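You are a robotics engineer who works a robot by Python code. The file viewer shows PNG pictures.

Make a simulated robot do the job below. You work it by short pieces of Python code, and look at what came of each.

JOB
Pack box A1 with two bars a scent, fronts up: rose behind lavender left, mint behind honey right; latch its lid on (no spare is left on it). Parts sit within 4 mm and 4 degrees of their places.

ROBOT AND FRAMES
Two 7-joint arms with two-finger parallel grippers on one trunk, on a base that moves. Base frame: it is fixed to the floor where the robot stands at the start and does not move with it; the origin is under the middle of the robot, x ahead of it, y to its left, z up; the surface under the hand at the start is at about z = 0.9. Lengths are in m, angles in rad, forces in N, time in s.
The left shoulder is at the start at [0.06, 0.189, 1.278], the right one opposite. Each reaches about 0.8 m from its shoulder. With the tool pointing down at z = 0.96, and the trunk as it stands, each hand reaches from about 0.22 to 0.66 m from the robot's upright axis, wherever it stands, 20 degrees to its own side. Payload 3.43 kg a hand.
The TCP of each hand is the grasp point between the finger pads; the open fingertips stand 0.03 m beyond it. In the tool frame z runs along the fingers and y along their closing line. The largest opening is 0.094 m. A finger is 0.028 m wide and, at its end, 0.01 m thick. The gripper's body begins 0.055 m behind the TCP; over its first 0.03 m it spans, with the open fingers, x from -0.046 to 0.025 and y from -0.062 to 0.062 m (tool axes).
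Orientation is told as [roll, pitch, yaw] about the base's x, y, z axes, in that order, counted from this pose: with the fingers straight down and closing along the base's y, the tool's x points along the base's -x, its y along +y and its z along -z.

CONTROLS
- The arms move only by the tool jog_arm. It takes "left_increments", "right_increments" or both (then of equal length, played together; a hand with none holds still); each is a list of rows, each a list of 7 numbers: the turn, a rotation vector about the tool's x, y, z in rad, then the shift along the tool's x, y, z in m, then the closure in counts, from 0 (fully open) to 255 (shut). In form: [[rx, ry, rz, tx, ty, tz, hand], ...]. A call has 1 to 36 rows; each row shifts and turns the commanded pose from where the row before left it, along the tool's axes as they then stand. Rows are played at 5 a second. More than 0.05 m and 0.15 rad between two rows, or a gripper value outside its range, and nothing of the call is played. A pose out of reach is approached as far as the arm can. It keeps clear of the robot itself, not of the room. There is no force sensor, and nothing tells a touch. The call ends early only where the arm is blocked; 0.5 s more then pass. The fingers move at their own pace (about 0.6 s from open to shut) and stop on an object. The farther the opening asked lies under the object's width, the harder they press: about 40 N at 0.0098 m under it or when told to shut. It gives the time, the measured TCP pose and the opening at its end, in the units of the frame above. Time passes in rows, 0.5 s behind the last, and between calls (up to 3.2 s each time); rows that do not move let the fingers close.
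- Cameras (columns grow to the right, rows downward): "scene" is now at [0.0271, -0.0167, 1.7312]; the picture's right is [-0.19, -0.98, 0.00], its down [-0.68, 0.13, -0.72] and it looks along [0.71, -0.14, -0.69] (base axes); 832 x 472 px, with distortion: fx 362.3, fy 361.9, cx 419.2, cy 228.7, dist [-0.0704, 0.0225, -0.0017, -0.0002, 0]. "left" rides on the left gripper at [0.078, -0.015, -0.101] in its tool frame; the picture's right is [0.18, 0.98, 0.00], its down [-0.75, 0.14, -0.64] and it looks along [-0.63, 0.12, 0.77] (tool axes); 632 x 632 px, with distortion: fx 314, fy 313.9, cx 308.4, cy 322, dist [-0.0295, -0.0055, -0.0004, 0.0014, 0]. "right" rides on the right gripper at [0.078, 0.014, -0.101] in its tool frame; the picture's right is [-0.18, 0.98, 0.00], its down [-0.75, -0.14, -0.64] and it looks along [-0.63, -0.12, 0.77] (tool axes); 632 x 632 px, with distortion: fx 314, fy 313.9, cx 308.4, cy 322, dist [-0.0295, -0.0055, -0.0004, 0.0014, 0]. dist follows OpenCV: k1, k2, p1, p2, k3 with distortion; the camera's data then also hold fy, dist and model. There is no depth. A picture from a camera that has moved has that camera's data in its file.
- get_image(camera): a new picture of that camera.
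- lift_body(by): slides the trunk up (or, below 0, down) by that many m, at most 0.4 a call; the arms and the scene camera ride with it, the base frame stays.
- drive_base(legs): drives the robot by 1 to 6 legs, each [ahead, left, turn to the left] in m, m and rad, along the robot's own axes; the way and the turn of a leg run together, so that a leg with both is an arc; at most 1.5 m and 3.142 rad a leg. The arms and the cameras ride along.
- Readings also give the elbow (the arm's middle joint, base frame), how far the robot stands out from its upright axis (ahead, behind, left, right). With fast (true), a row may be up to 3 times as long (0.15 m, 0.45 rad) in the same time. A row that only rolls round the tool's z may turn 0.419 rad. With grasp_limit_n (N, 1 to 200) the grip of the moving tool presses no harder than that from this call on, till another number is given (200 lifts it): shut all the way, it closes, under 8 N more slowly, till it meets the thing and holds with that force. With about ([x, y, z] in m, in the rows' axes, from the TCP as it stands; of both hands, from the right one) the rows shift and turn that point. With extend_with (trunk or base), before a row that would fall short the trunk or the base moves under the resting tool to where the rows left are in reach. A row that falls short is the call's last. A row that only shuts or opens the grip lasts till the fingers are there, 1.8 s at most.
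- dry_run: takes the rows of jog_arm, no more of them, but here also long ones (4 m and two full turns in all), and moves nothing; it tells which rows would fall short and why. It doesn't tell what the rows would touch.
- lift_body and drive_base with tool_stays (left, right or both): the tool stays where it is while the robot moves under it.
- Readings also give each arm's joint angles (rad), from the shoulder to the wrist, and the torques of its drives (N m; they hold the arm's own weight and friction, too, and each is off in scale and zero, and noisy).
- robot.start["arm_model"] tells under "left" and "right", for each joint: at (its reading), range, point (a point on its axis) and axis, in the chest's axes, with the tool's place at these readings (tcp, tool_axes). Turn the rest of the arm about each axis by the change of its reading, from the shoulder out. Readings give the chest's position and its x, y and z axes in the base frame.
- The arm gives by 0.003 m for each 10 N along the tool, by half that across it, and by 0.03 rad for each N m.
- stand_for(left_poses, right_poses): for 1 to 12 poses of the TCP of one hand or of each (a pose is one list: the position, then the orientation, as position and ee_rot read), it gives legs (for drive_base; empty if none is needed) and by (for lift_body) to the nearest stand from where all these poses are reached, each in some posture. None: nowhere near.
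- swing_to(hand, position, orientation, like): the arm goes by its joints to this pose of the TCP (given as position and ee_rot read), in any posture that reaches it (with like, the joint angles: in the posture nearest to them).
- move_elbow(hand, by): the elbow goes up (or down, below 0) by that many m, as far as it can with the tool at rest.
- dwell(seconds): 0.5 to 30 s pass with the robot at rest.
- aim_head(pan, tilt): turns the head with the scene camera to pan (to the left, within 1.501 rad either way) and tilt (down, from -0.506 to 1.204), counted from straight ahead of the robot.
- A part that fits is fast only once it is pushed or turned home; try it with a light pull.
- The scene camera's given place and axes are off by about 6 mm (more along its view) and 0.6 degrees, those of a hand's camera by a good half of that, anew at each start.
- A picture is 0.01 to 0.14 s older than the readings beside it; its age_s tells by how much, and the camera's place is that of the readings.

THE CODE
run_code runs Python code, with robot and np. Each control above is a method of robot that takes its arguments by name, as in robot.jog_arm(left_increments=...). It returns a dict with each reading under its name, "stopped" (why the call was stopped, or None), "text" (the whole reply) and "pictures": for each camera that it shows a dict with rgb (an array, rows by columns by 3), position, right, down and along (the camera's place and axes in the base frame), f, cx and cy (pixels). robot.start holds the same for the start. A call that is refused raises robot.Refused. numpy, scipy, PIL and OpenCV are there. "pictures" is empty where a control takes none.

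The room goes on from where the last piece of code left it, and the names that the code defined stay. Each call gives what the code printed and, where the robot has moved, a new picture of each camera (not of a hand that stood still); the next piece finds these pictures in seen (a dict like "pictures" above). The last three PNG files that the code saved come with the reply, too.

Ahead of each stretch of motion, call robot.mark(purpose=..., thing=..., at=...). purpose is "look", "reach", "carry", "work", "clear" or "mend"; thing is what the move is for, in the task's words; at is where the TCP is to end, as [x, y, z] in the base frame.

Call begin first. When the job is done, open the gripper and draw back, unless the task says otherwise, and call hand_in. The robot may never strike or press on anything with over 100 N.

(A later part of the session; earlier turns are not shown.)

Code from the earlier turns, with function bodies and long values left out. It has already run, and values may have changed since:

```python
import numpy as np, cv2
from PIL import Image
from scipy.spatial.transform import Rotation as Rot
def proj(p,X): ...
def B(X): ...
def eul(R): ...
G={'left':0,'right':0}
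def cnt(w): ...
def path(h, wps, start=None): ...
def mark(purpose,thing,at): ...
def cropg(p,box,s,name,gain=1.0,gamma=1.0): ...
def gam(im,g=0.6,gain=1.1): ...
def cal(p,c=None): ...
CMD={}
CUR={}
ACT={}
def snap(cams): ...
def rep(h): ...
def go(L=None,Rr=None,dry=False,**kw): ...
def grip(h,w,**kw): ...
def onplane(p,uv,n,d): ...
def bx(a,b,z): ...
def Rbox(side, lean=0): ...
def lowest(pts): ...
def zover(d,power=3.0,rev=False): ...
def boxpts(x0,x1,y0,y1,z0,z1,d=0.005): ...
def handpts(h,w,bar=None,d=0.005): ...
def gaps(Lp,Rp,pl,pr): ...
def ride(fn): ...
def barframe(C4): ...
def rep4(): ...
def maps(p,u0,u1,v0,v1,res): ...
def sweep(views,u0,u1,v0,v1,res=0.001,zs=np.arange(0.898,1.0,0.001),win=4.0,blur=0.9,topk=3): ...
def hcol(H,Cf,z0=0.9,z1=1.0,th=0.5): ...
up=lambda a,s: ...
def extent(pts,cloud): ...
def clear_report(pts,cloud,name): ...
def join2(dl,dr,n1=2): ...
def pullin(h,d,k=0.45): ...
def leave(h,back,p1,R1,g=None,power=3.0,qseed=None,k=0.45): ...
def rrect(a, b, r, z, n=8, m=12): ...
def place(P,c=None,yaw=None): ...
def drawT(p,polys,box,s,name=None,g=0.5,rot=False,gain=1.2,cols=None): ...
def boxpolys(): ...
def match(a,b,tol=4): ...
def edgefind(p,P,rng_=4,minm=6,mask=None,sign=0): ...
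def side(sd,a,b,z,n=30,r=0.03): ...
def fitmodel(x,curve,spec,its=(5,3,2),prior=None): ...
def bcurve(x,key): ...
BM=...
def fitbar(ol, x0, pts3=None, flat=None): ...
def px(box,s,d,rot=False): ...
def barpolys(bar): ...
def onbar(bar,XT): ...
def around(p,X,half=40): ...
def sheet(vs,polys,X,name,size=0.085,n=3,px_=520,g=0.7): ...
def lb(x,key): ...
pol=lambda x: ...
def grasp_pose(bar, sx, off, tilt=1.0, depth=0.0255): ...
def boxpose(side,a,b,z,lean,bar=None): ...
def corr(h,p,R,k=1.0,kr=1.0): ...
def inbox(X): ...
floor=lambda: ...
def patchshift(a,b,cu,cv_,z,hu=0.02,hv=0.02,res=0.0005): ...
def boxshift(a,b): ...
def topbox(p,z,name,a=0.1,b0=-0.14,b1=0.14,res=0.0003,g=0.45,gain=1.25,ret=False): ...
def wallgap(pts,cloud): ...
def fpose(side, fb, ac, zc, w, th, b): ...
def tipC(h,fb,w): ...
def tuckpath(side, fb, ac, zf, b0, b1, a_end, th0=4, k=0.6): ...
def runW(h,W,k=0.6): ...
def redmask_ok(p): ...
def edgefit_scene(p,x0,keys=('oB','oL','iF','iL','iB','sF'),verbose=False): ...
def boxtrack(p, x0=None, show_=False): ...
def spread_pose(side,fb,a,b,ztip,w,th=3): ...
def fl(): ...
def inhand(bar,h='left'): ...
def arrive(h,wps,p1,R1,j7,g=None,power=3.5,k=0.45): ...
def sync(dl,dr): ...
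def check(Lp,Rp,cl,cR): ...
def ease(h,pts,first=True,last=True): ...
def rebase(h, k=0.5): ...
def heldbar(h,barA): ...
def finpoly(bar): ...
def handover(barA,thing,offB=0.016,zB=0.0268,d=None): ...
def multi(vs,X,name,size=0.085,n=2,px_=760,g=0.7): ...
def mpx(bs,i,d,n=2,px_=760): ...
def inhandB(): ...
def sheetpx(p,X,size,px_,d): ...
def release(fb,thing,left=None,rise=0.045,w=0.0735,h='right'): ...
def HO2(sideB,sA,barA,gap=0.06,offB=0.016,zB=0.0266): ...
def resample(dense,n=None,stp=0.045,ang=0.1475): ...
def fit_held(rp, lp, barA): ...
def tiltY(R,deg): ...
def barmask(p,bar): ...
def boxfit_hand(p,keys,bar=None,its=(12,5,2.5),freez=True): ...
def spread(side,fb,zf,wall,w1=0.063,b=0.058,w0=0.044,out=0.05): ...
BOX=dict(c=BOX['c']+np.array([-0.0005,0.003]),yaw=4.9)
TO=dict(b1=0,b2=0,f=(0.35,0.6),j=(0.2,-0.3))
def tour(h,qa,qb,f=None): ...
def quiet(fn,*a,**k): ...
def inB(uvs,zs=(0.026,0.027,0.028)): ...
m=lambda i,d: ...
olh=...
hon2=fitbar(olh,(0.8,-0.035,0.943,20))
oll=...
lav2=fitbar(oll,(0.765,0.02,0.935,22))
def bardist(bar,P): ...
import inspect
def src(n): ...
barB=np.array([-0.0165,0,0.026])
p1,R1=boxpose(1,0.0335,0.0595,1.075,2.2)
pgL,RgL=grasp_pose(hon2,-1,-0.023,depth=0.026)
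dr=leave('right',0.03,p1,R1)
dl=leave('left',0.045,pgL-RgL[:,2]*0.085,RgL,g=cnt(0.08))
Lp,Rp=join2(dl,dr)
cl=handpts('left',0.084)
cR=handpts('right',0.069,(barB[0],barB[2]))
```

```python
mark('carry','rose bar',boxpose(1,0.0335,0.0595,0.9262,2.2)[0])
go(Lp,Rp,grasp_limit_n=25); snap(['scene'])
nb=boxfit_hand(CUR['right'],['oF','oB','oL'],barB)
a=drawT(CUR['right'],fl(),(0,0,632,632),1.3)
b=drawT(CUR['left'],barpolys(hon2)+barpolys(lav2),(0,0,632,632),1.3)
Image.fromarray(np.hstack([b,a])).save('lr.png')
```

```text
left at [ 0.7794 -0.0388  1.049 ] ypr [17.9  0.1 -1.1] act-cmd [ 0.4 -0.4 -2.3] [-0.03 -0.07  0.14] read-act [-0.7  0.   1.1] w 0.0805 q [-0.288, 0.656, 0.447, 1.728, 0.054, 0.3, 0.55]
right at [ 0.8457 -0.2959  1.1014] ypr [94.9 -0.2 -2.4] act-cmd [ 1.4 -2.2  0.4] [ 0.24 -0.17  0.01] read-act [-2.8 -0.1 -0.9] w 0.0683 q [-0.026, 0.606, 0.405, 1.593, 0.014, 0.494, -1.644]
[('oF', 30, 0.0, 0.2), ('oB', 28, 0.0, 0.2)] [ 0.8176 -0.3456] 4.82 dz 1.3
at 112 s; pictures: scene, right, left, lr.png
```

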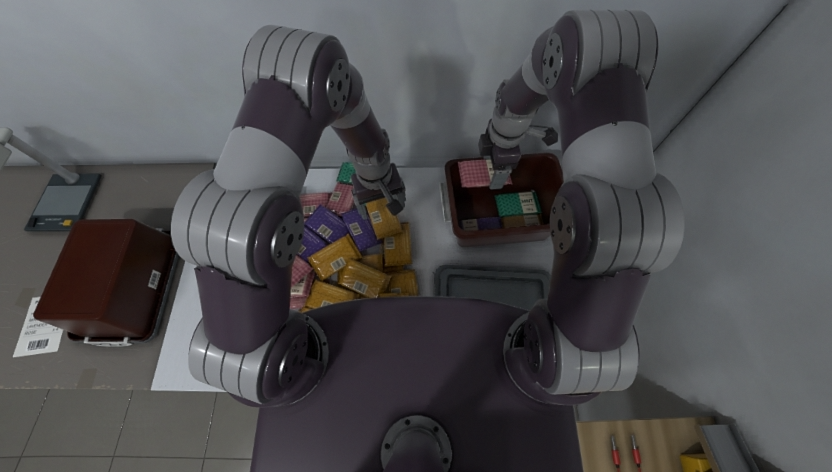

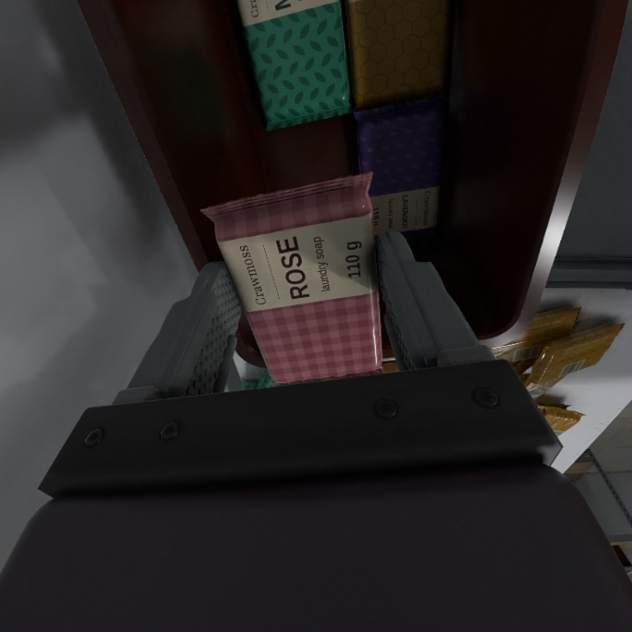

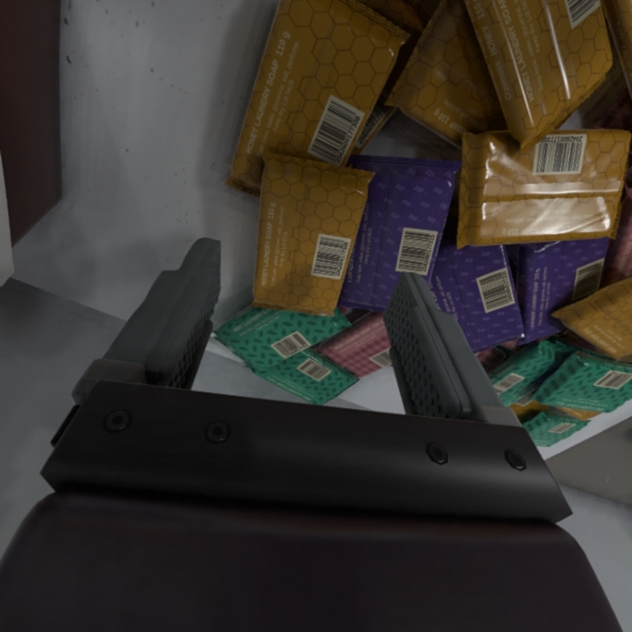

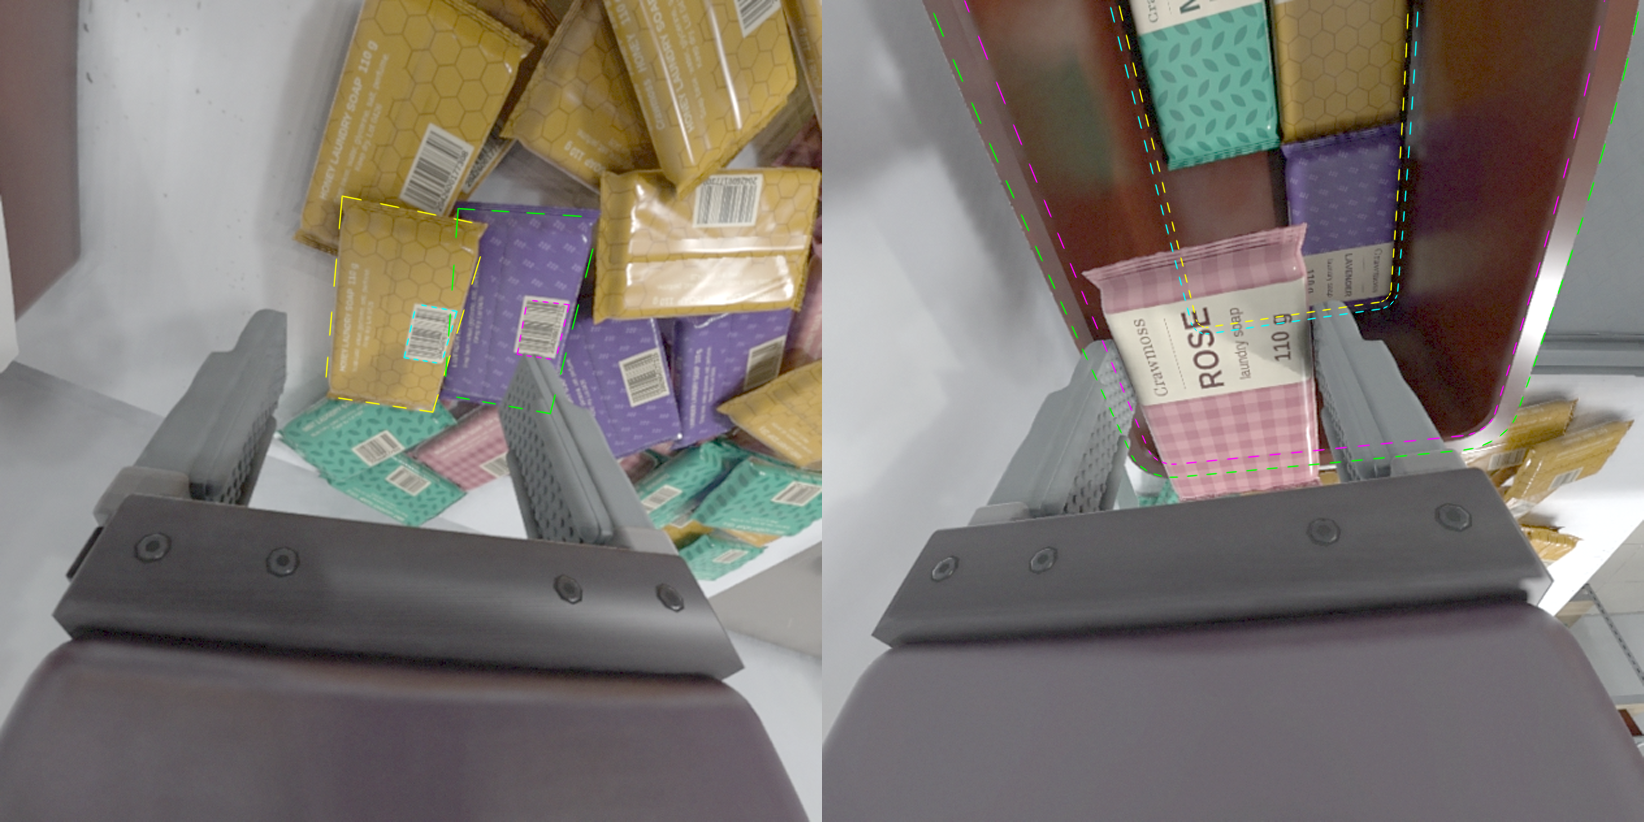

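```python
P16=dict(CUR)
nb2=boxtrack(CUR['scene'])
t=np.radians(nb['yaw']); d=nb['c']-BOX['c']; print('da',d@[np.cos(t),np.sin(t)])
topbox(CUR['right'],0.9113,'t.png',res=0.0003)
cropg(CUR['right'],(220,20,520,370),4,'c.png',1.2,0.45)
```

```text
box [ 0.8191 -0.336 ] 4.94 med 6.7
da 0.00134421269995624
at 112 s; pictures: t.png, c.png
```

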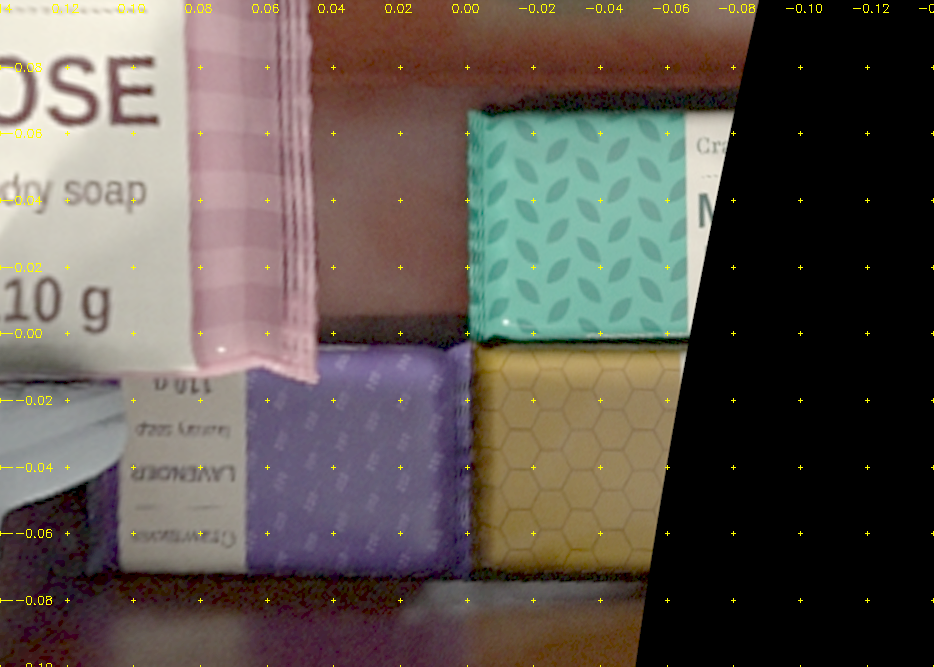

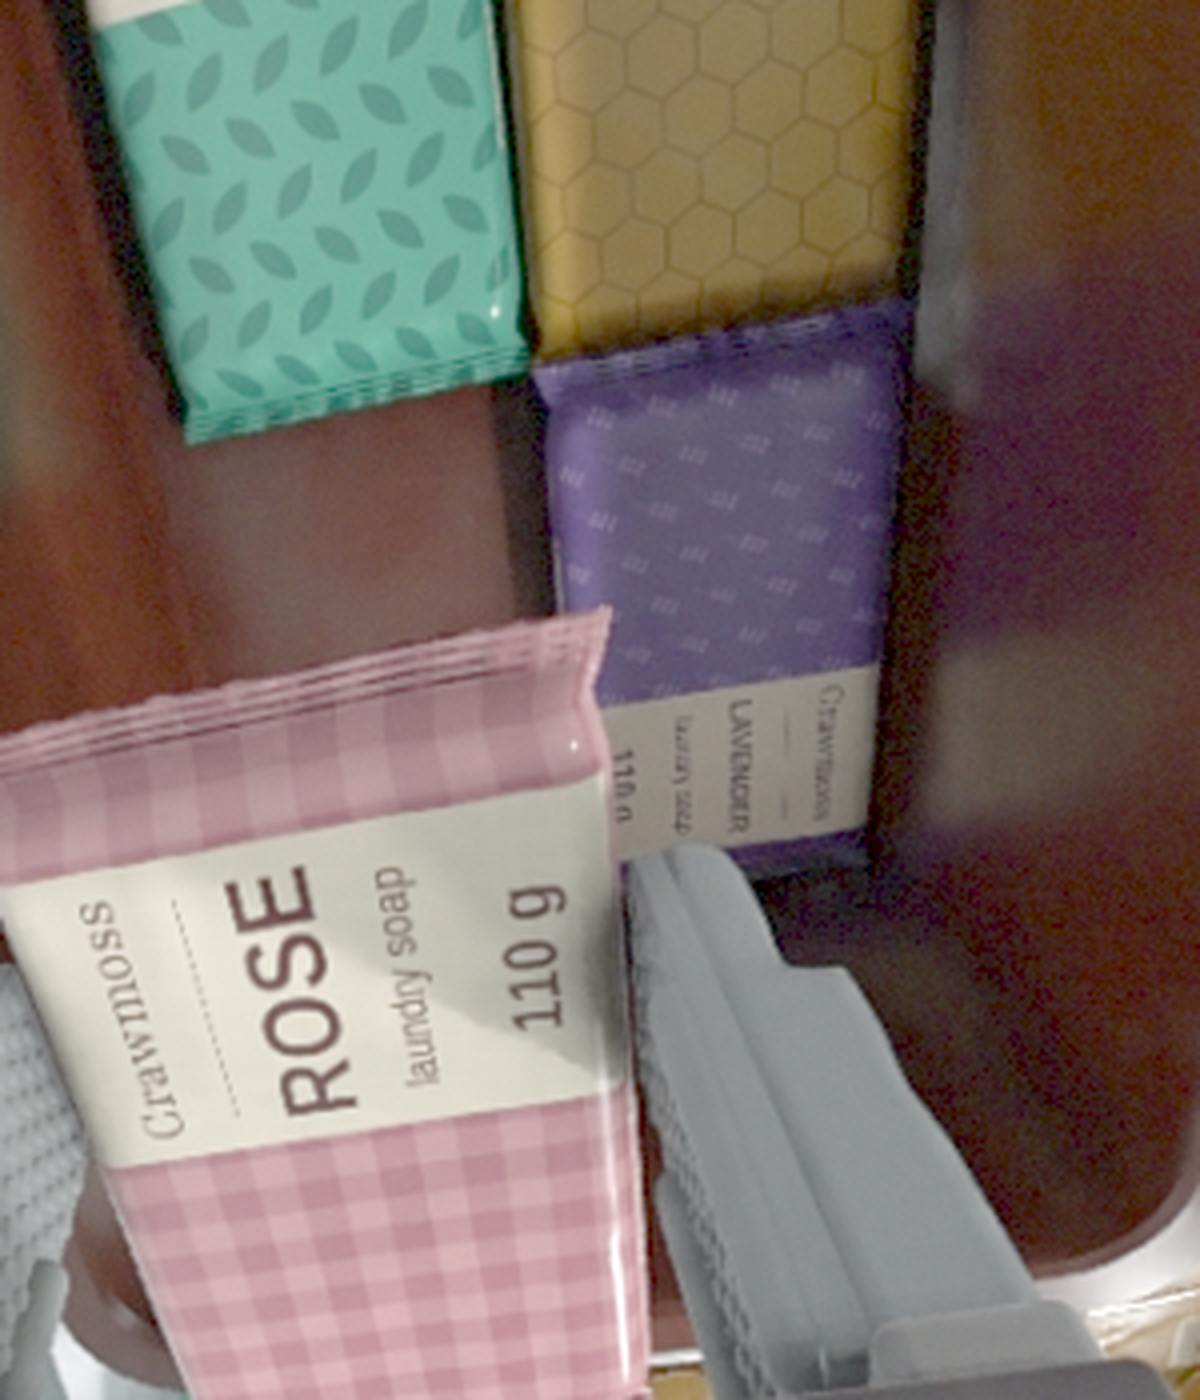

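```python
bxx=(230,130,480,380); cropg(CUR['left'],bxx,5,'c.png',1.15,0.6)
print([(p['cam'],p['tag'],list(d)) for p,d in olh],[(p['cam'],p['tag'],list(d)) for p,d in oll])
q=cal(CUR['left'])
for bar in(hon2,lav2):
    print({k:np.round((proj(q,B(bar[1]@np.array(v)+bar[0]))[0]-bxx[:2]+0.5)*5).tolist() for k,v in BM.items()})
```

```text
[('left', '46', ['mi', 'mo', 'po', 'pi', 'pm', 'pp']), ('right', '16', ['mo', 'po', 'pi', 'mi', 'mp', 'mm']), ('scene', '27', ['po', 'pi', 'mi', 'mo', 'pp', 'pm', 'mp'])] [('left', '46', ['pi', 'po', 'pp']), ('right', '16', ['mo', 'po', 'pi', 'mi', 'mp', 'mm', 'pp']), ('scene', '27', ['po', 'pi', 'mi', 'mo']), ('right', '56', ['pi', 'po', 'mo', 'mi', 'mp'])]
{'pp': [514.0, 935.0], 'pm': [98.0, 873.0], 'mp': [733.0, 220.0], 'mm': [166.0, 104.0], 'pi': [405.0, 725.0], 'mi': [451.0, 519.0], 'po': [548.0, 749.0], 'mo': [607.0, 548.0]}
{'pp': [967.0, 941.0], 'pm': [558.0, 869.0], 'mp': [1160.0, 188.0], 'mm': [612.0, 152.0], 'pi': [840.0, 713.0], 'mi': [878.0, 504.0], 'po': [987.0, 734.0], 'mo': [1039.0, 522.0]}
at 112 s; pictures: c.png
```

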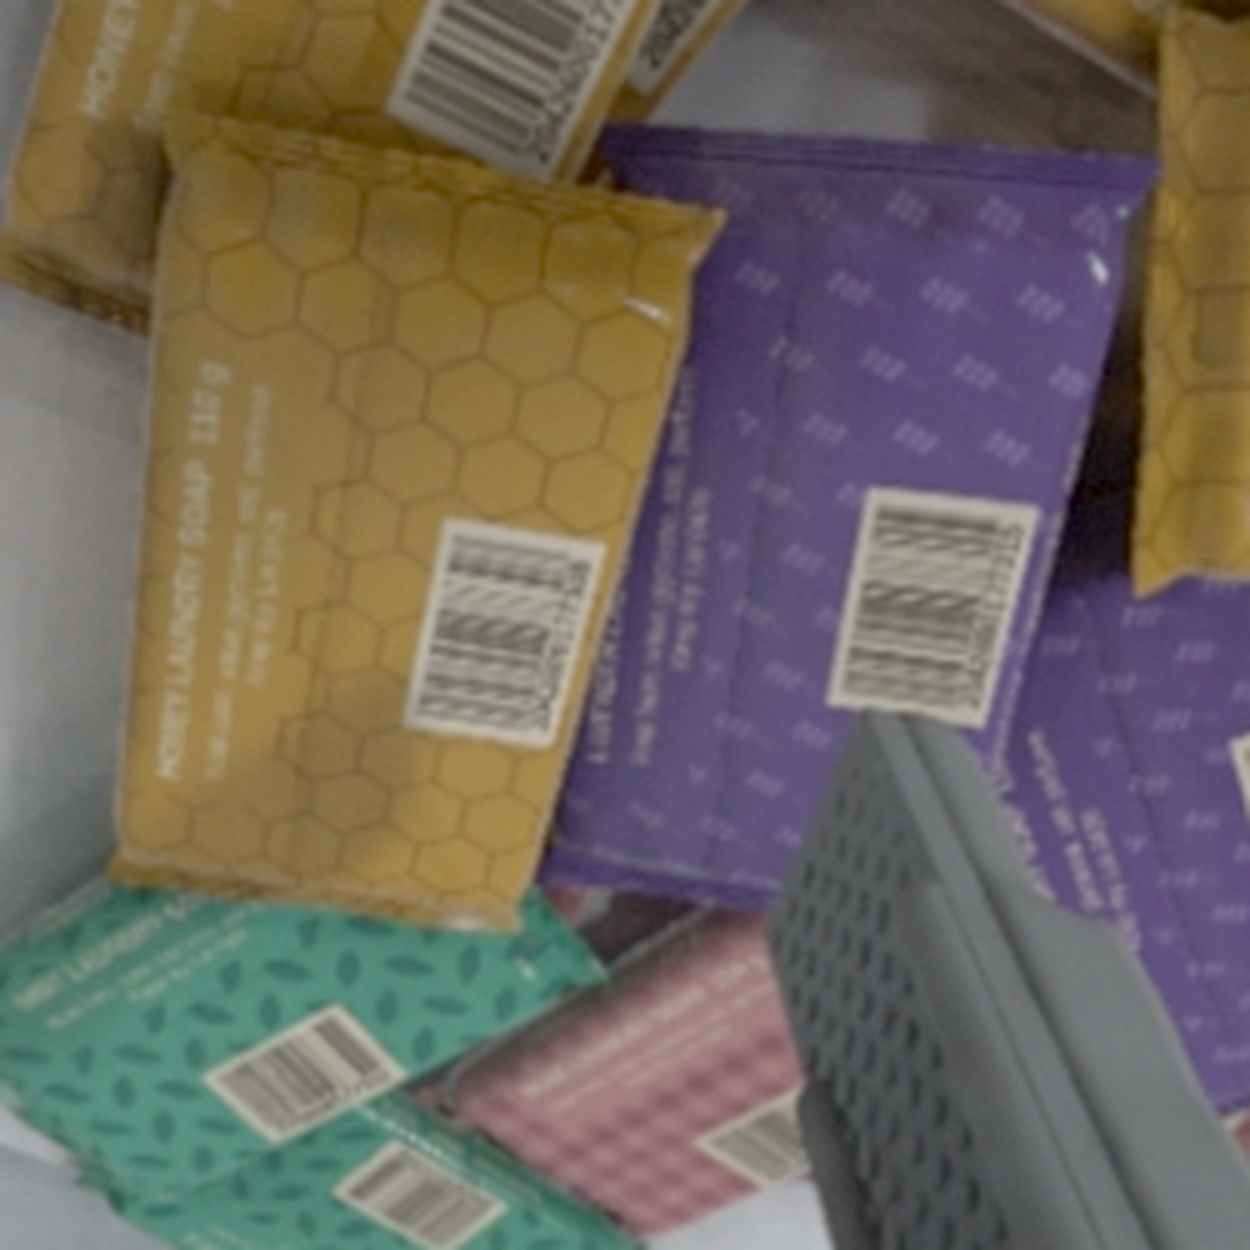

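```python
oh=px(bxx,5,dict(pp=(517,932),pm=(106,880),mp=(728,211),mm=(160,110),pi=(404,724),mi=(446,520),po=(552,747),mo=(607,543)))
ol_=px(bxx,5,dict(pm=(538,878),mp=(1160,158),mm=(602,124),pi=(829,703),mi=(869,487),po=(984,727),mo=(1039,505)))
hon2=fitbar(olh+[(CUR['left'],oh)],(0.80,-0.03,0.94,17.8))
fitbar([(CUR['left'],oh)],(0.80,-0.03,0.94,17.8))
lav2=fitbar(oll+[(CUR['left'],ol_)],(0.7745,0.026,0.927,28))
fitbar([(CUR['left'],ol_)],(0.7745,0.026,0.927,28))
pgL,RgL=grasp_pose(hon2,-1,-0.023,depth=0.026); print(pgL,eul(RgL))
for w in(0.08,0.076,0.069): print(w,bardist(lav2,handpts('left',w,d=0.002)@RgL.T+pgL))
```

```text
bar [ 0.8014 -0.0335  0.9403] yaw a 18.3 slope a,b [-0.3 -1.3] res 2.2 0.75
bar [ 0.8013 -0.0336  0.9405] yaw a 18.8 slope a,b [-0.1 -1.3] res 0.5 0.3
bar [0.7732 0.0233 0.929 ] yaw a 27.3 slope a,b [ 5.9 16.2] res 3.8 1.44
bar [0.7723 0.0214 0.9323] yaw a 27.4 slope a,b [ 6.5 16.5] res 0.5 0.29
[ 0.7795 -0.0401  0.9664] [18.3107  0.2601 -1.3498]
0.08 0.0017870972461733053
0.076 0.0024156370691993494
0.069 0.003515581759495028
at 112 s; pictures: none, as the robot has not moved
```

```python
pgL,RgL=grasp_pose(hon2,-1,-0.023,depth=0.0268)
pl,Rl=corr('left',pgL,RgL,0.7,0.7)
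Lp=path('left',[(pl-Rl[:,2]*0.03,Rl,cnt(0.079),2),(pl-Rl[:,2]*0.008,None,None,2),(pl,None,None,2)])
pt,Rt=boxpose(1,0.0318,0.058,0.955,2.2); pr,Rr=corr('right',pt,Rt,0.7,0.7)
Rp=ease('right',path('right',[(pr,Rr,None,4)]))
print(len(Lp),len(Rp),wallgap(Rp,cR),gaps(Lp,Rp,cl,cR))
assert go(Lp,Rp,dry=True)
mark('carry','rose bar',boxpose(1,0.0335,0.058,0.9262,2.2)[0])
go(Lp,Rp,grasp_limit_n=25); snap(['scene'])
print('bar',inbox(ACT['right'][0]+ACT['right'][1]@barB), 'left err',ACT['left'][1].T@(ACT['left'][0]-pgL))
a=drawT(CUR['right'],fl()+[place(rrect(0.0347,0.0572,0.001,0.9113)+[0.0335,0.058,0])],(0,0,632,632),1.3,g=0.45)
b=drawT(CUR['left'],barpolys(hon2)+barpolys(lav2),(0,0,632,632),1.3)
Image.fromarray(np.hstack([b,a])).save('lr.png')
```

```text
6 6 [9000.    14.7   11.4    8.     5.8    4.7] [0.128 0.128 0.127 0.126 0.126 0.126]
6 every row is in reach
left at [ 0.7804 -0.0409  0.9696] ypr [18.4  0.3 -1.5] act-cmd [ 1.2 -1.1  0.8] [-0.16 -0.06  0.2 ] read-act [ 0.3 -0.9  0.6] w 0.0784 q [-0.288, 0.878, 0.497, 1.571, 0.129, 0.187, 0.482]
right at [ 0.8413 -0.2952  0.9797] ypr [94.9  0.2 -2.1] act-cmd [-0.6 -1.4 -1. ] [-0.03 -0.01  0.01] read-act [-0.9  1.4  1.3] w 0.0683 q [-0.033, 0.904, 0.478, 1.421, -0.009, 0.3, -1.616]
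bar [[0.0302 0.0582 0.9537]] left err [-0.0006 -0.0011 -0.0024]
at 114 s; pictures: scene, right, left, lr.png
```

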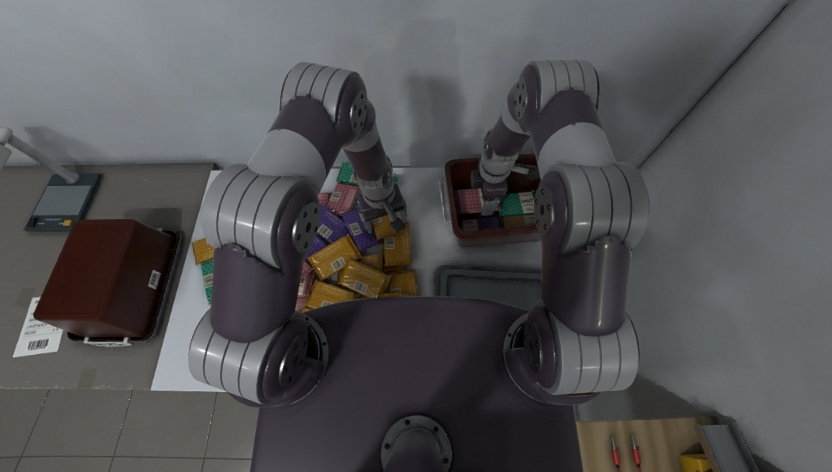

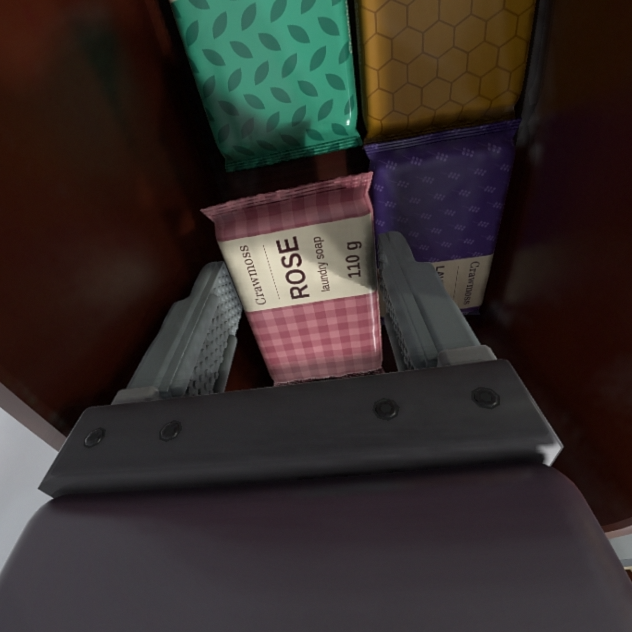

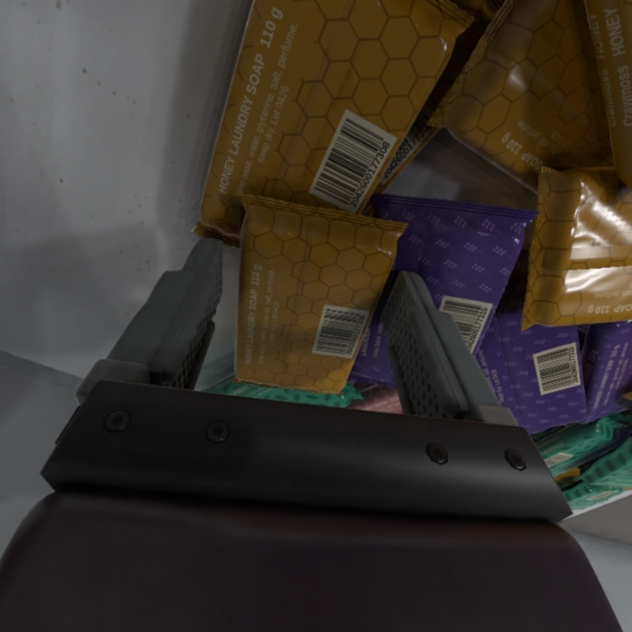

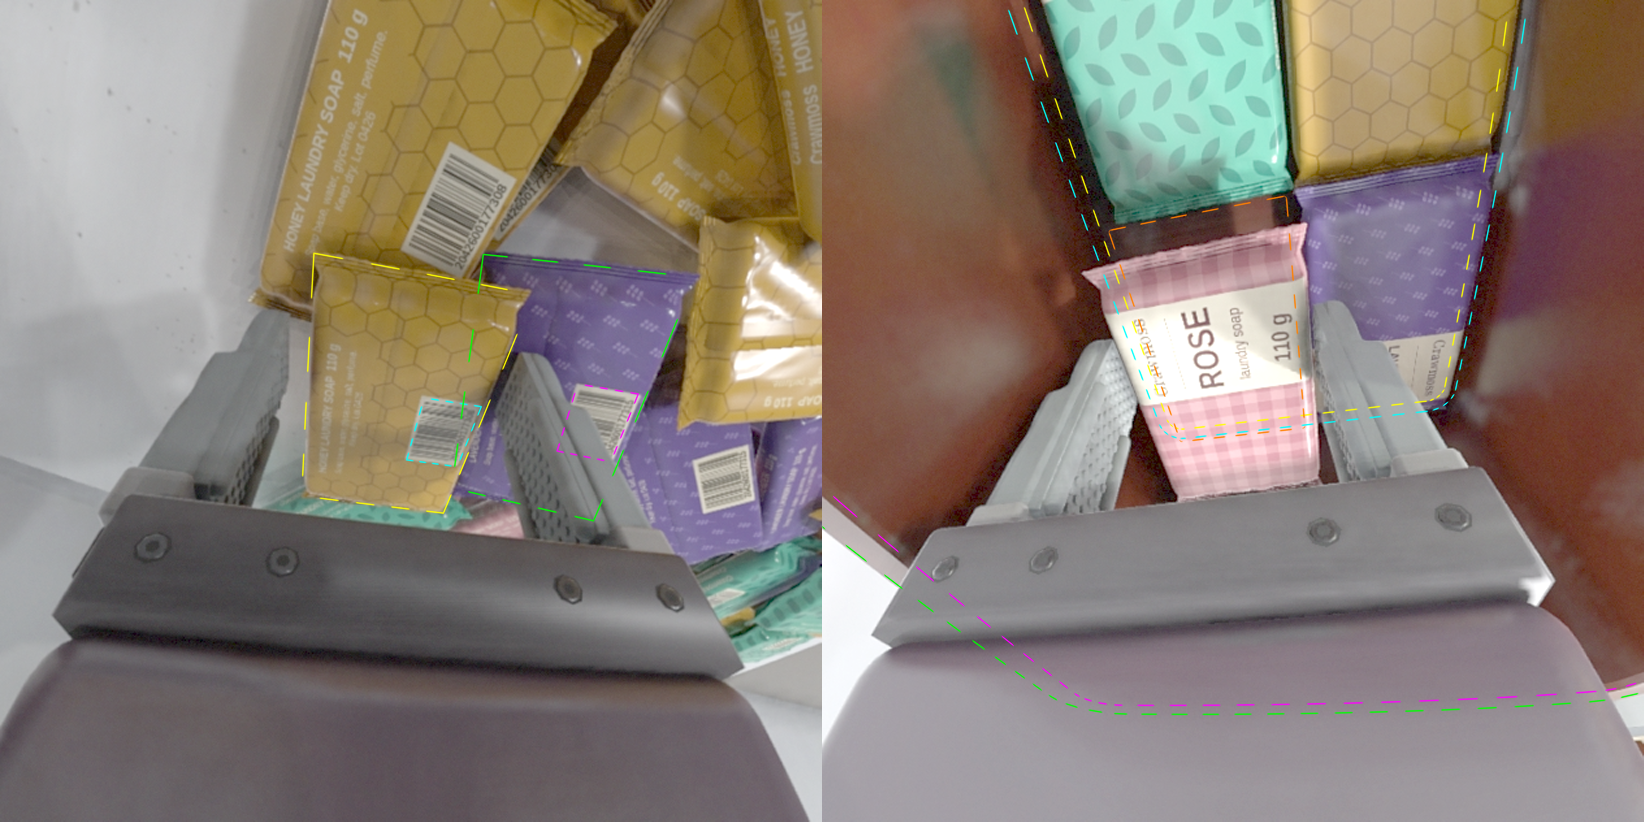

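```python
P17=dict(CUR)
bxx=(220,180,430,410); cropg(CUR['left'],bxx,5,'c.png',1.15,0.55)
topbox(CUR['right'],0.9113,'t.png',a=0.09,b0=-0.06,b1=0.12,res=0.0002)
```

```text
at 114 s; pictures: c.png, t.png
```

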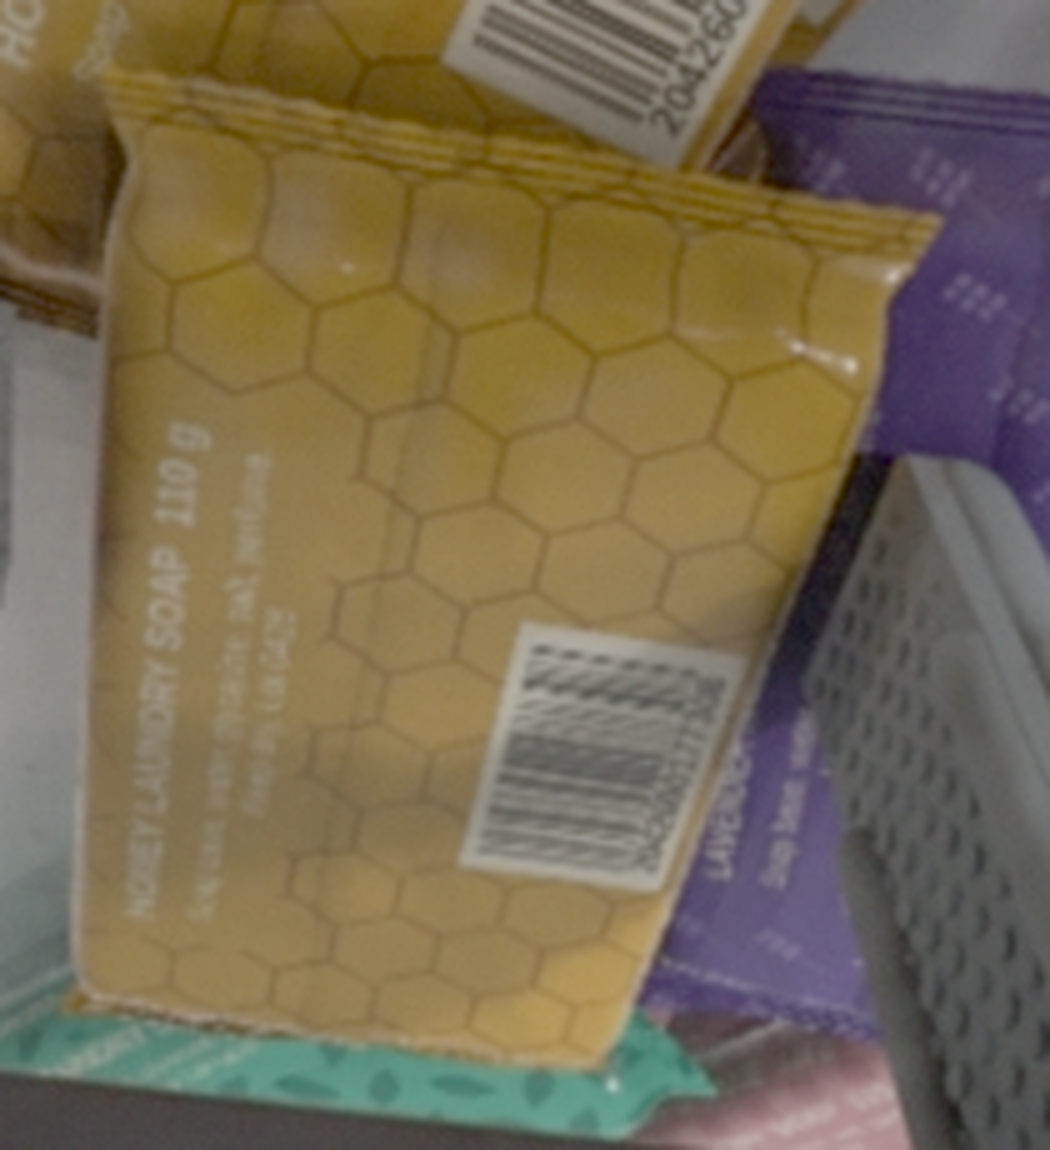

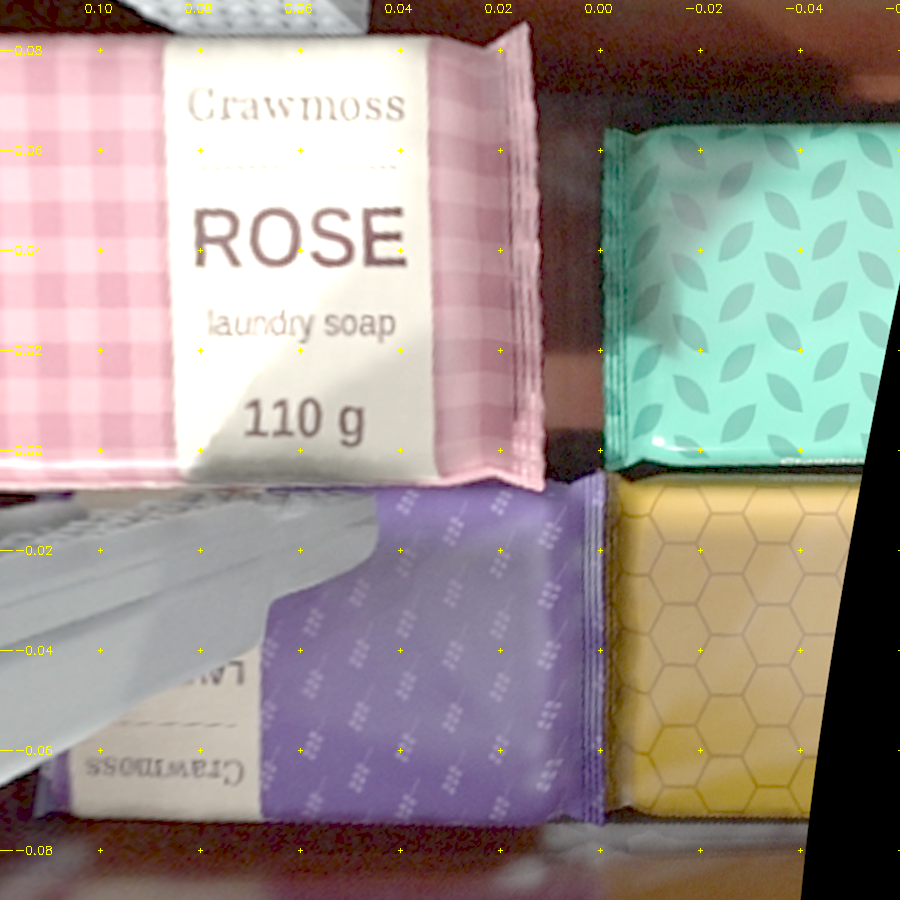

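```python
oh=px(bxx,5,dict(pm=(58,1012),mp=(945,214),mm=(100,70),pi=(458,866),mi=(522,620),po=(657,892),mo=(748,656)))
hb=fitbar([(CUR['left'],oh)],(0.80,-0.03,0.94,17.8)); p,R=ACT['left']; print(R.T@(hb[0]-p), np.degrees(Rot.from_matrix(R.T@hb[1]@np.diag([-1,1,-1])).as_rotvec()))
```

```text
bar [ 0.801  -0.0343  0.9404] yaw a 18.7 slope a,b [ 0.8 -0.9] res 0.9 0.35
[-0.0218  0.0004  0.029 ] [-0.6115 -1.0895 -0.2968]
at 114 s; pictures: none, as the robot has not moved
```

```python
p,R=CMD['left']; Lp=path('left',[(p+R[:,2]*0.0024,None,None,3)])
pt,Rt=boxpose(1,0.0325,0.058,0.9262,2.2); pr,Rr=corr('right',pt,Rt,0.9,0.7)
Rp=ease('right',path('right',[(pr,Rr,None,2)]),first=False)
go(Lp,Rp,grasp_limit_n=25)
print('bar',inbox(ACT['right'][0]+ACT['right'][1]@barB), tipC('right',1,0.069))
print('honey in left',ACT['left'][1].T@(hb[0]-ACT['left'][0]))
mark('reach','honey bar',CMD['left'][0]); grip('left',0.0,grasp_limit_n=25); snap(['scene'])
Image.fromarray(np.hstack([gam(CUR['left']['rgb']),gam(CUR['right']['rgb'],0.5)])).resize((1643,821),Image.LANCZOS).save('lr.png')
```

```text
left at [ 0.7796 -0.0411  0.968 ] ypr [18.4  0.2 -1.3] act-cmd [ 0.4 -1.2  1.6] [-0.   -0.07  0.14] read-act [-0.1 -0.9 -1. ] w 0.0783 q [-0.291, 0.885, 0.497, 1.567, 0.12, 0.182, 0.492]
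right at [ 0.8444 -0.2958  0.9531] ypr [94.7 -0.2 -2.2] act-cmd [ 0.4 -1.7  0. ] [ 0.17 -0.   -0.14] read-act [-0.5 -0.2  0.5] w 0.0683 q [-0.026, 0.991, 0.478, 1.353, 0.023, 0.278, -1.651]
bar [[0.0334 0.0575 0.9272]] [[-0.001   0.0412  0.9218]
 [ 0.068   0.041   0.9244]]
honey in left [-0.0225  0.0003  0.0274]
left at [ 0.7787 -0.0418  0.9675] ypr [18.3  0.3 -1.2] act-cmd [-0.5 -2.   1.1] [0.15 0.05 0.11] read-act [ 1.6  0.2 -0.8] w 0.0684 q [-0.295, 0.89, 0.494, 1.566, 0.105, 0.183, 0.511]
at 116 s; pictures: scene, right, left, lr.png
```

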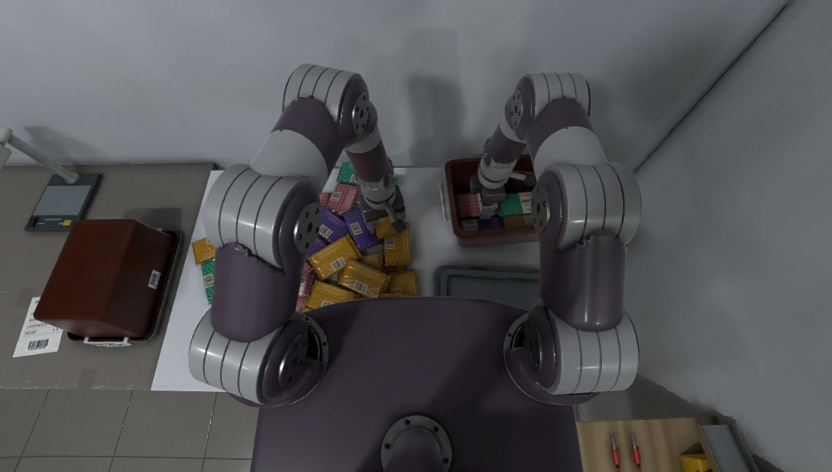

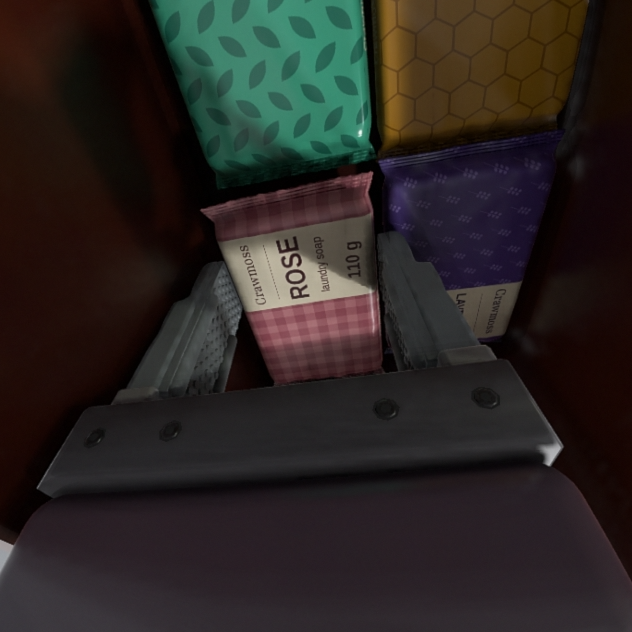

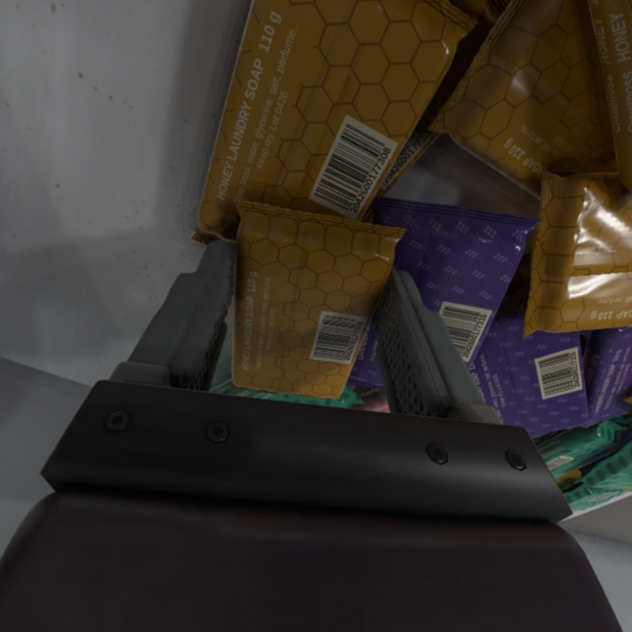

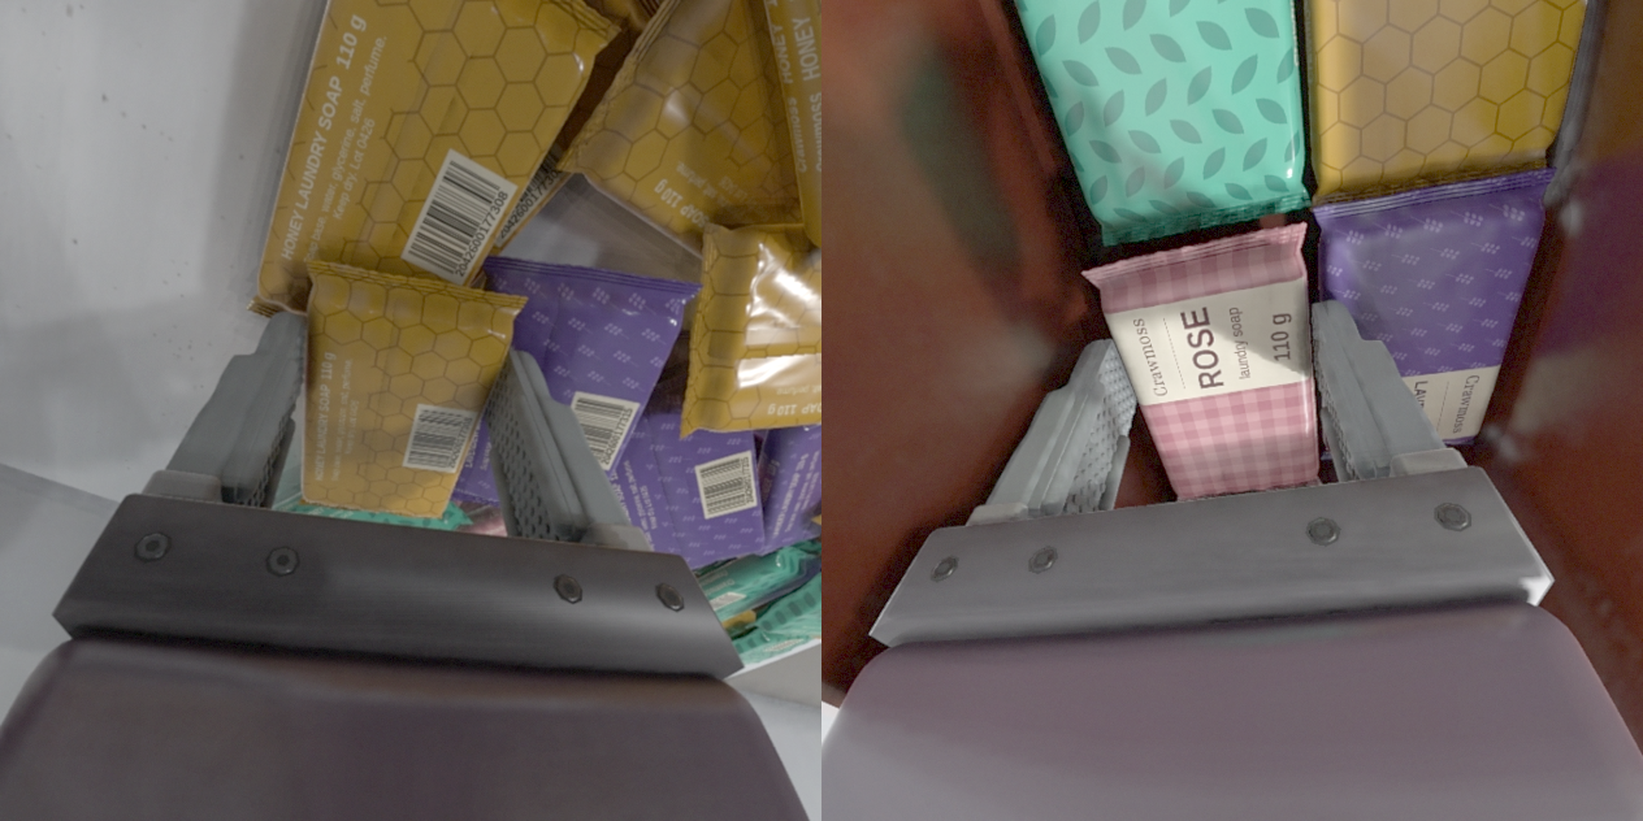

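```python
def release2(fb,thing,h='right',rise=0.04,w=0.0735,da=0.001,dz=-0.001):
    p,R=CMD[h]; d=bx(-fb*da,0,dz)-bx(0,0,0); up=bx(-fb*0.004,0,rise)-bx(0,0,0)
    Pp=[(p,R,255.0)]+[(p+d*0.5,R,255.0)]+[(p+d,R,cnt(w))]*3+[(p+d+up*f,R,cnt(w)) for f in(0.25,0.65,1.0)]
    mark('clear',thing,p+d+up)
    go(*((None,Pp) if h=='right' else (Pp,None)),grasp_limit_n=5); snap(['scene'])
release2(1,'rose bar')
a=topbox(CUR['right'],0.9113,None,a=0.09,b0=-0.06,b1=0.13,res=0.00022)
Image.fromarray(a).save('t.png')
```

```text
right at [ 0.8384 -0.2972  0.9923] ypr [94.7  0.  -2.4] act-cmd [-0.7 -2.7  0.2] [-0.02 -0.23 -0.15] read-act [-1.6  1.4 -0.7] w 0.0735 q [-0.028, 0.859, 0.489, 1.454, 0.009, 0.297, -1.635]
at 118 s; pictures: scene, right, t.png
```

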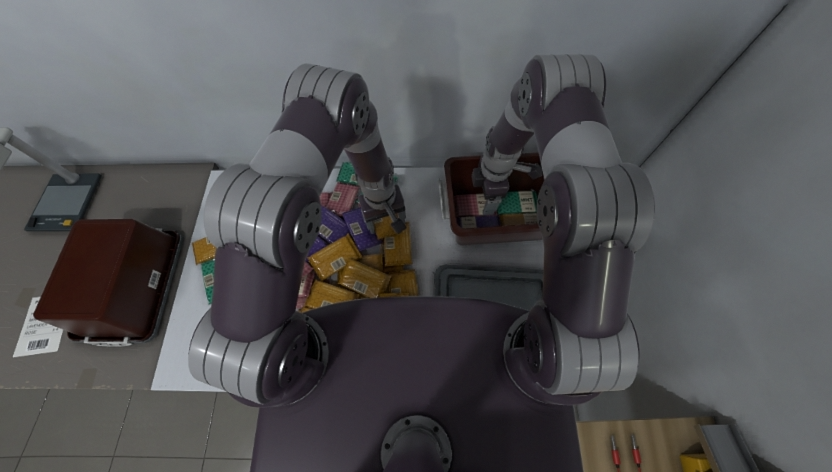

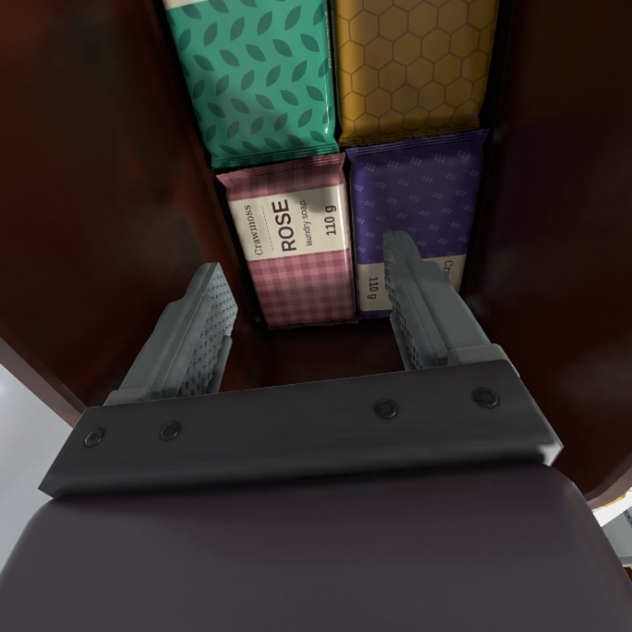

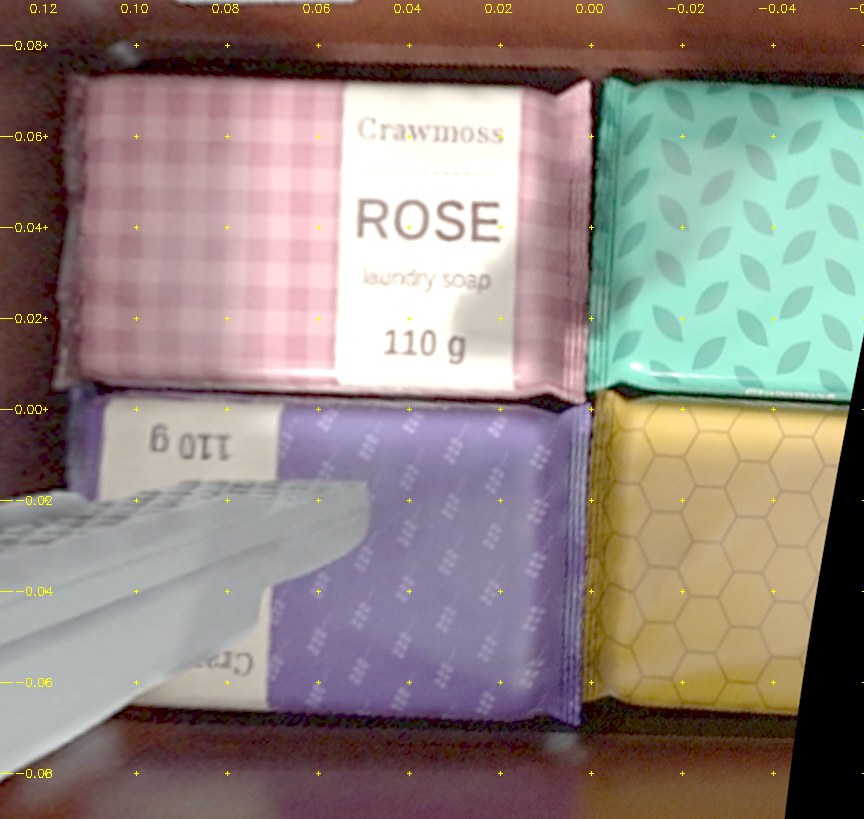

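```python
P18=dict(CUR)
nb2=boxtrack(CUR['scene'],x0=[0.824,-0.337,np.radians(3)])
BOX=dict(c=np.array([0.8228,-0.3385]),yaw=3.0)
a=topbox(CUR['right'],0.9113,'t.png',a=0.09,b0=-0.06,b1=0.13,res=0.00022)
bxx=(220,180,430,410); cropg(CUR['left'],bxx,5,'c.png',1.15,0.55)
```

```text
box [ 0.8225 -0.3343] 3.61 med 7.4
at 118 s; pictures: t.png, c.png
```

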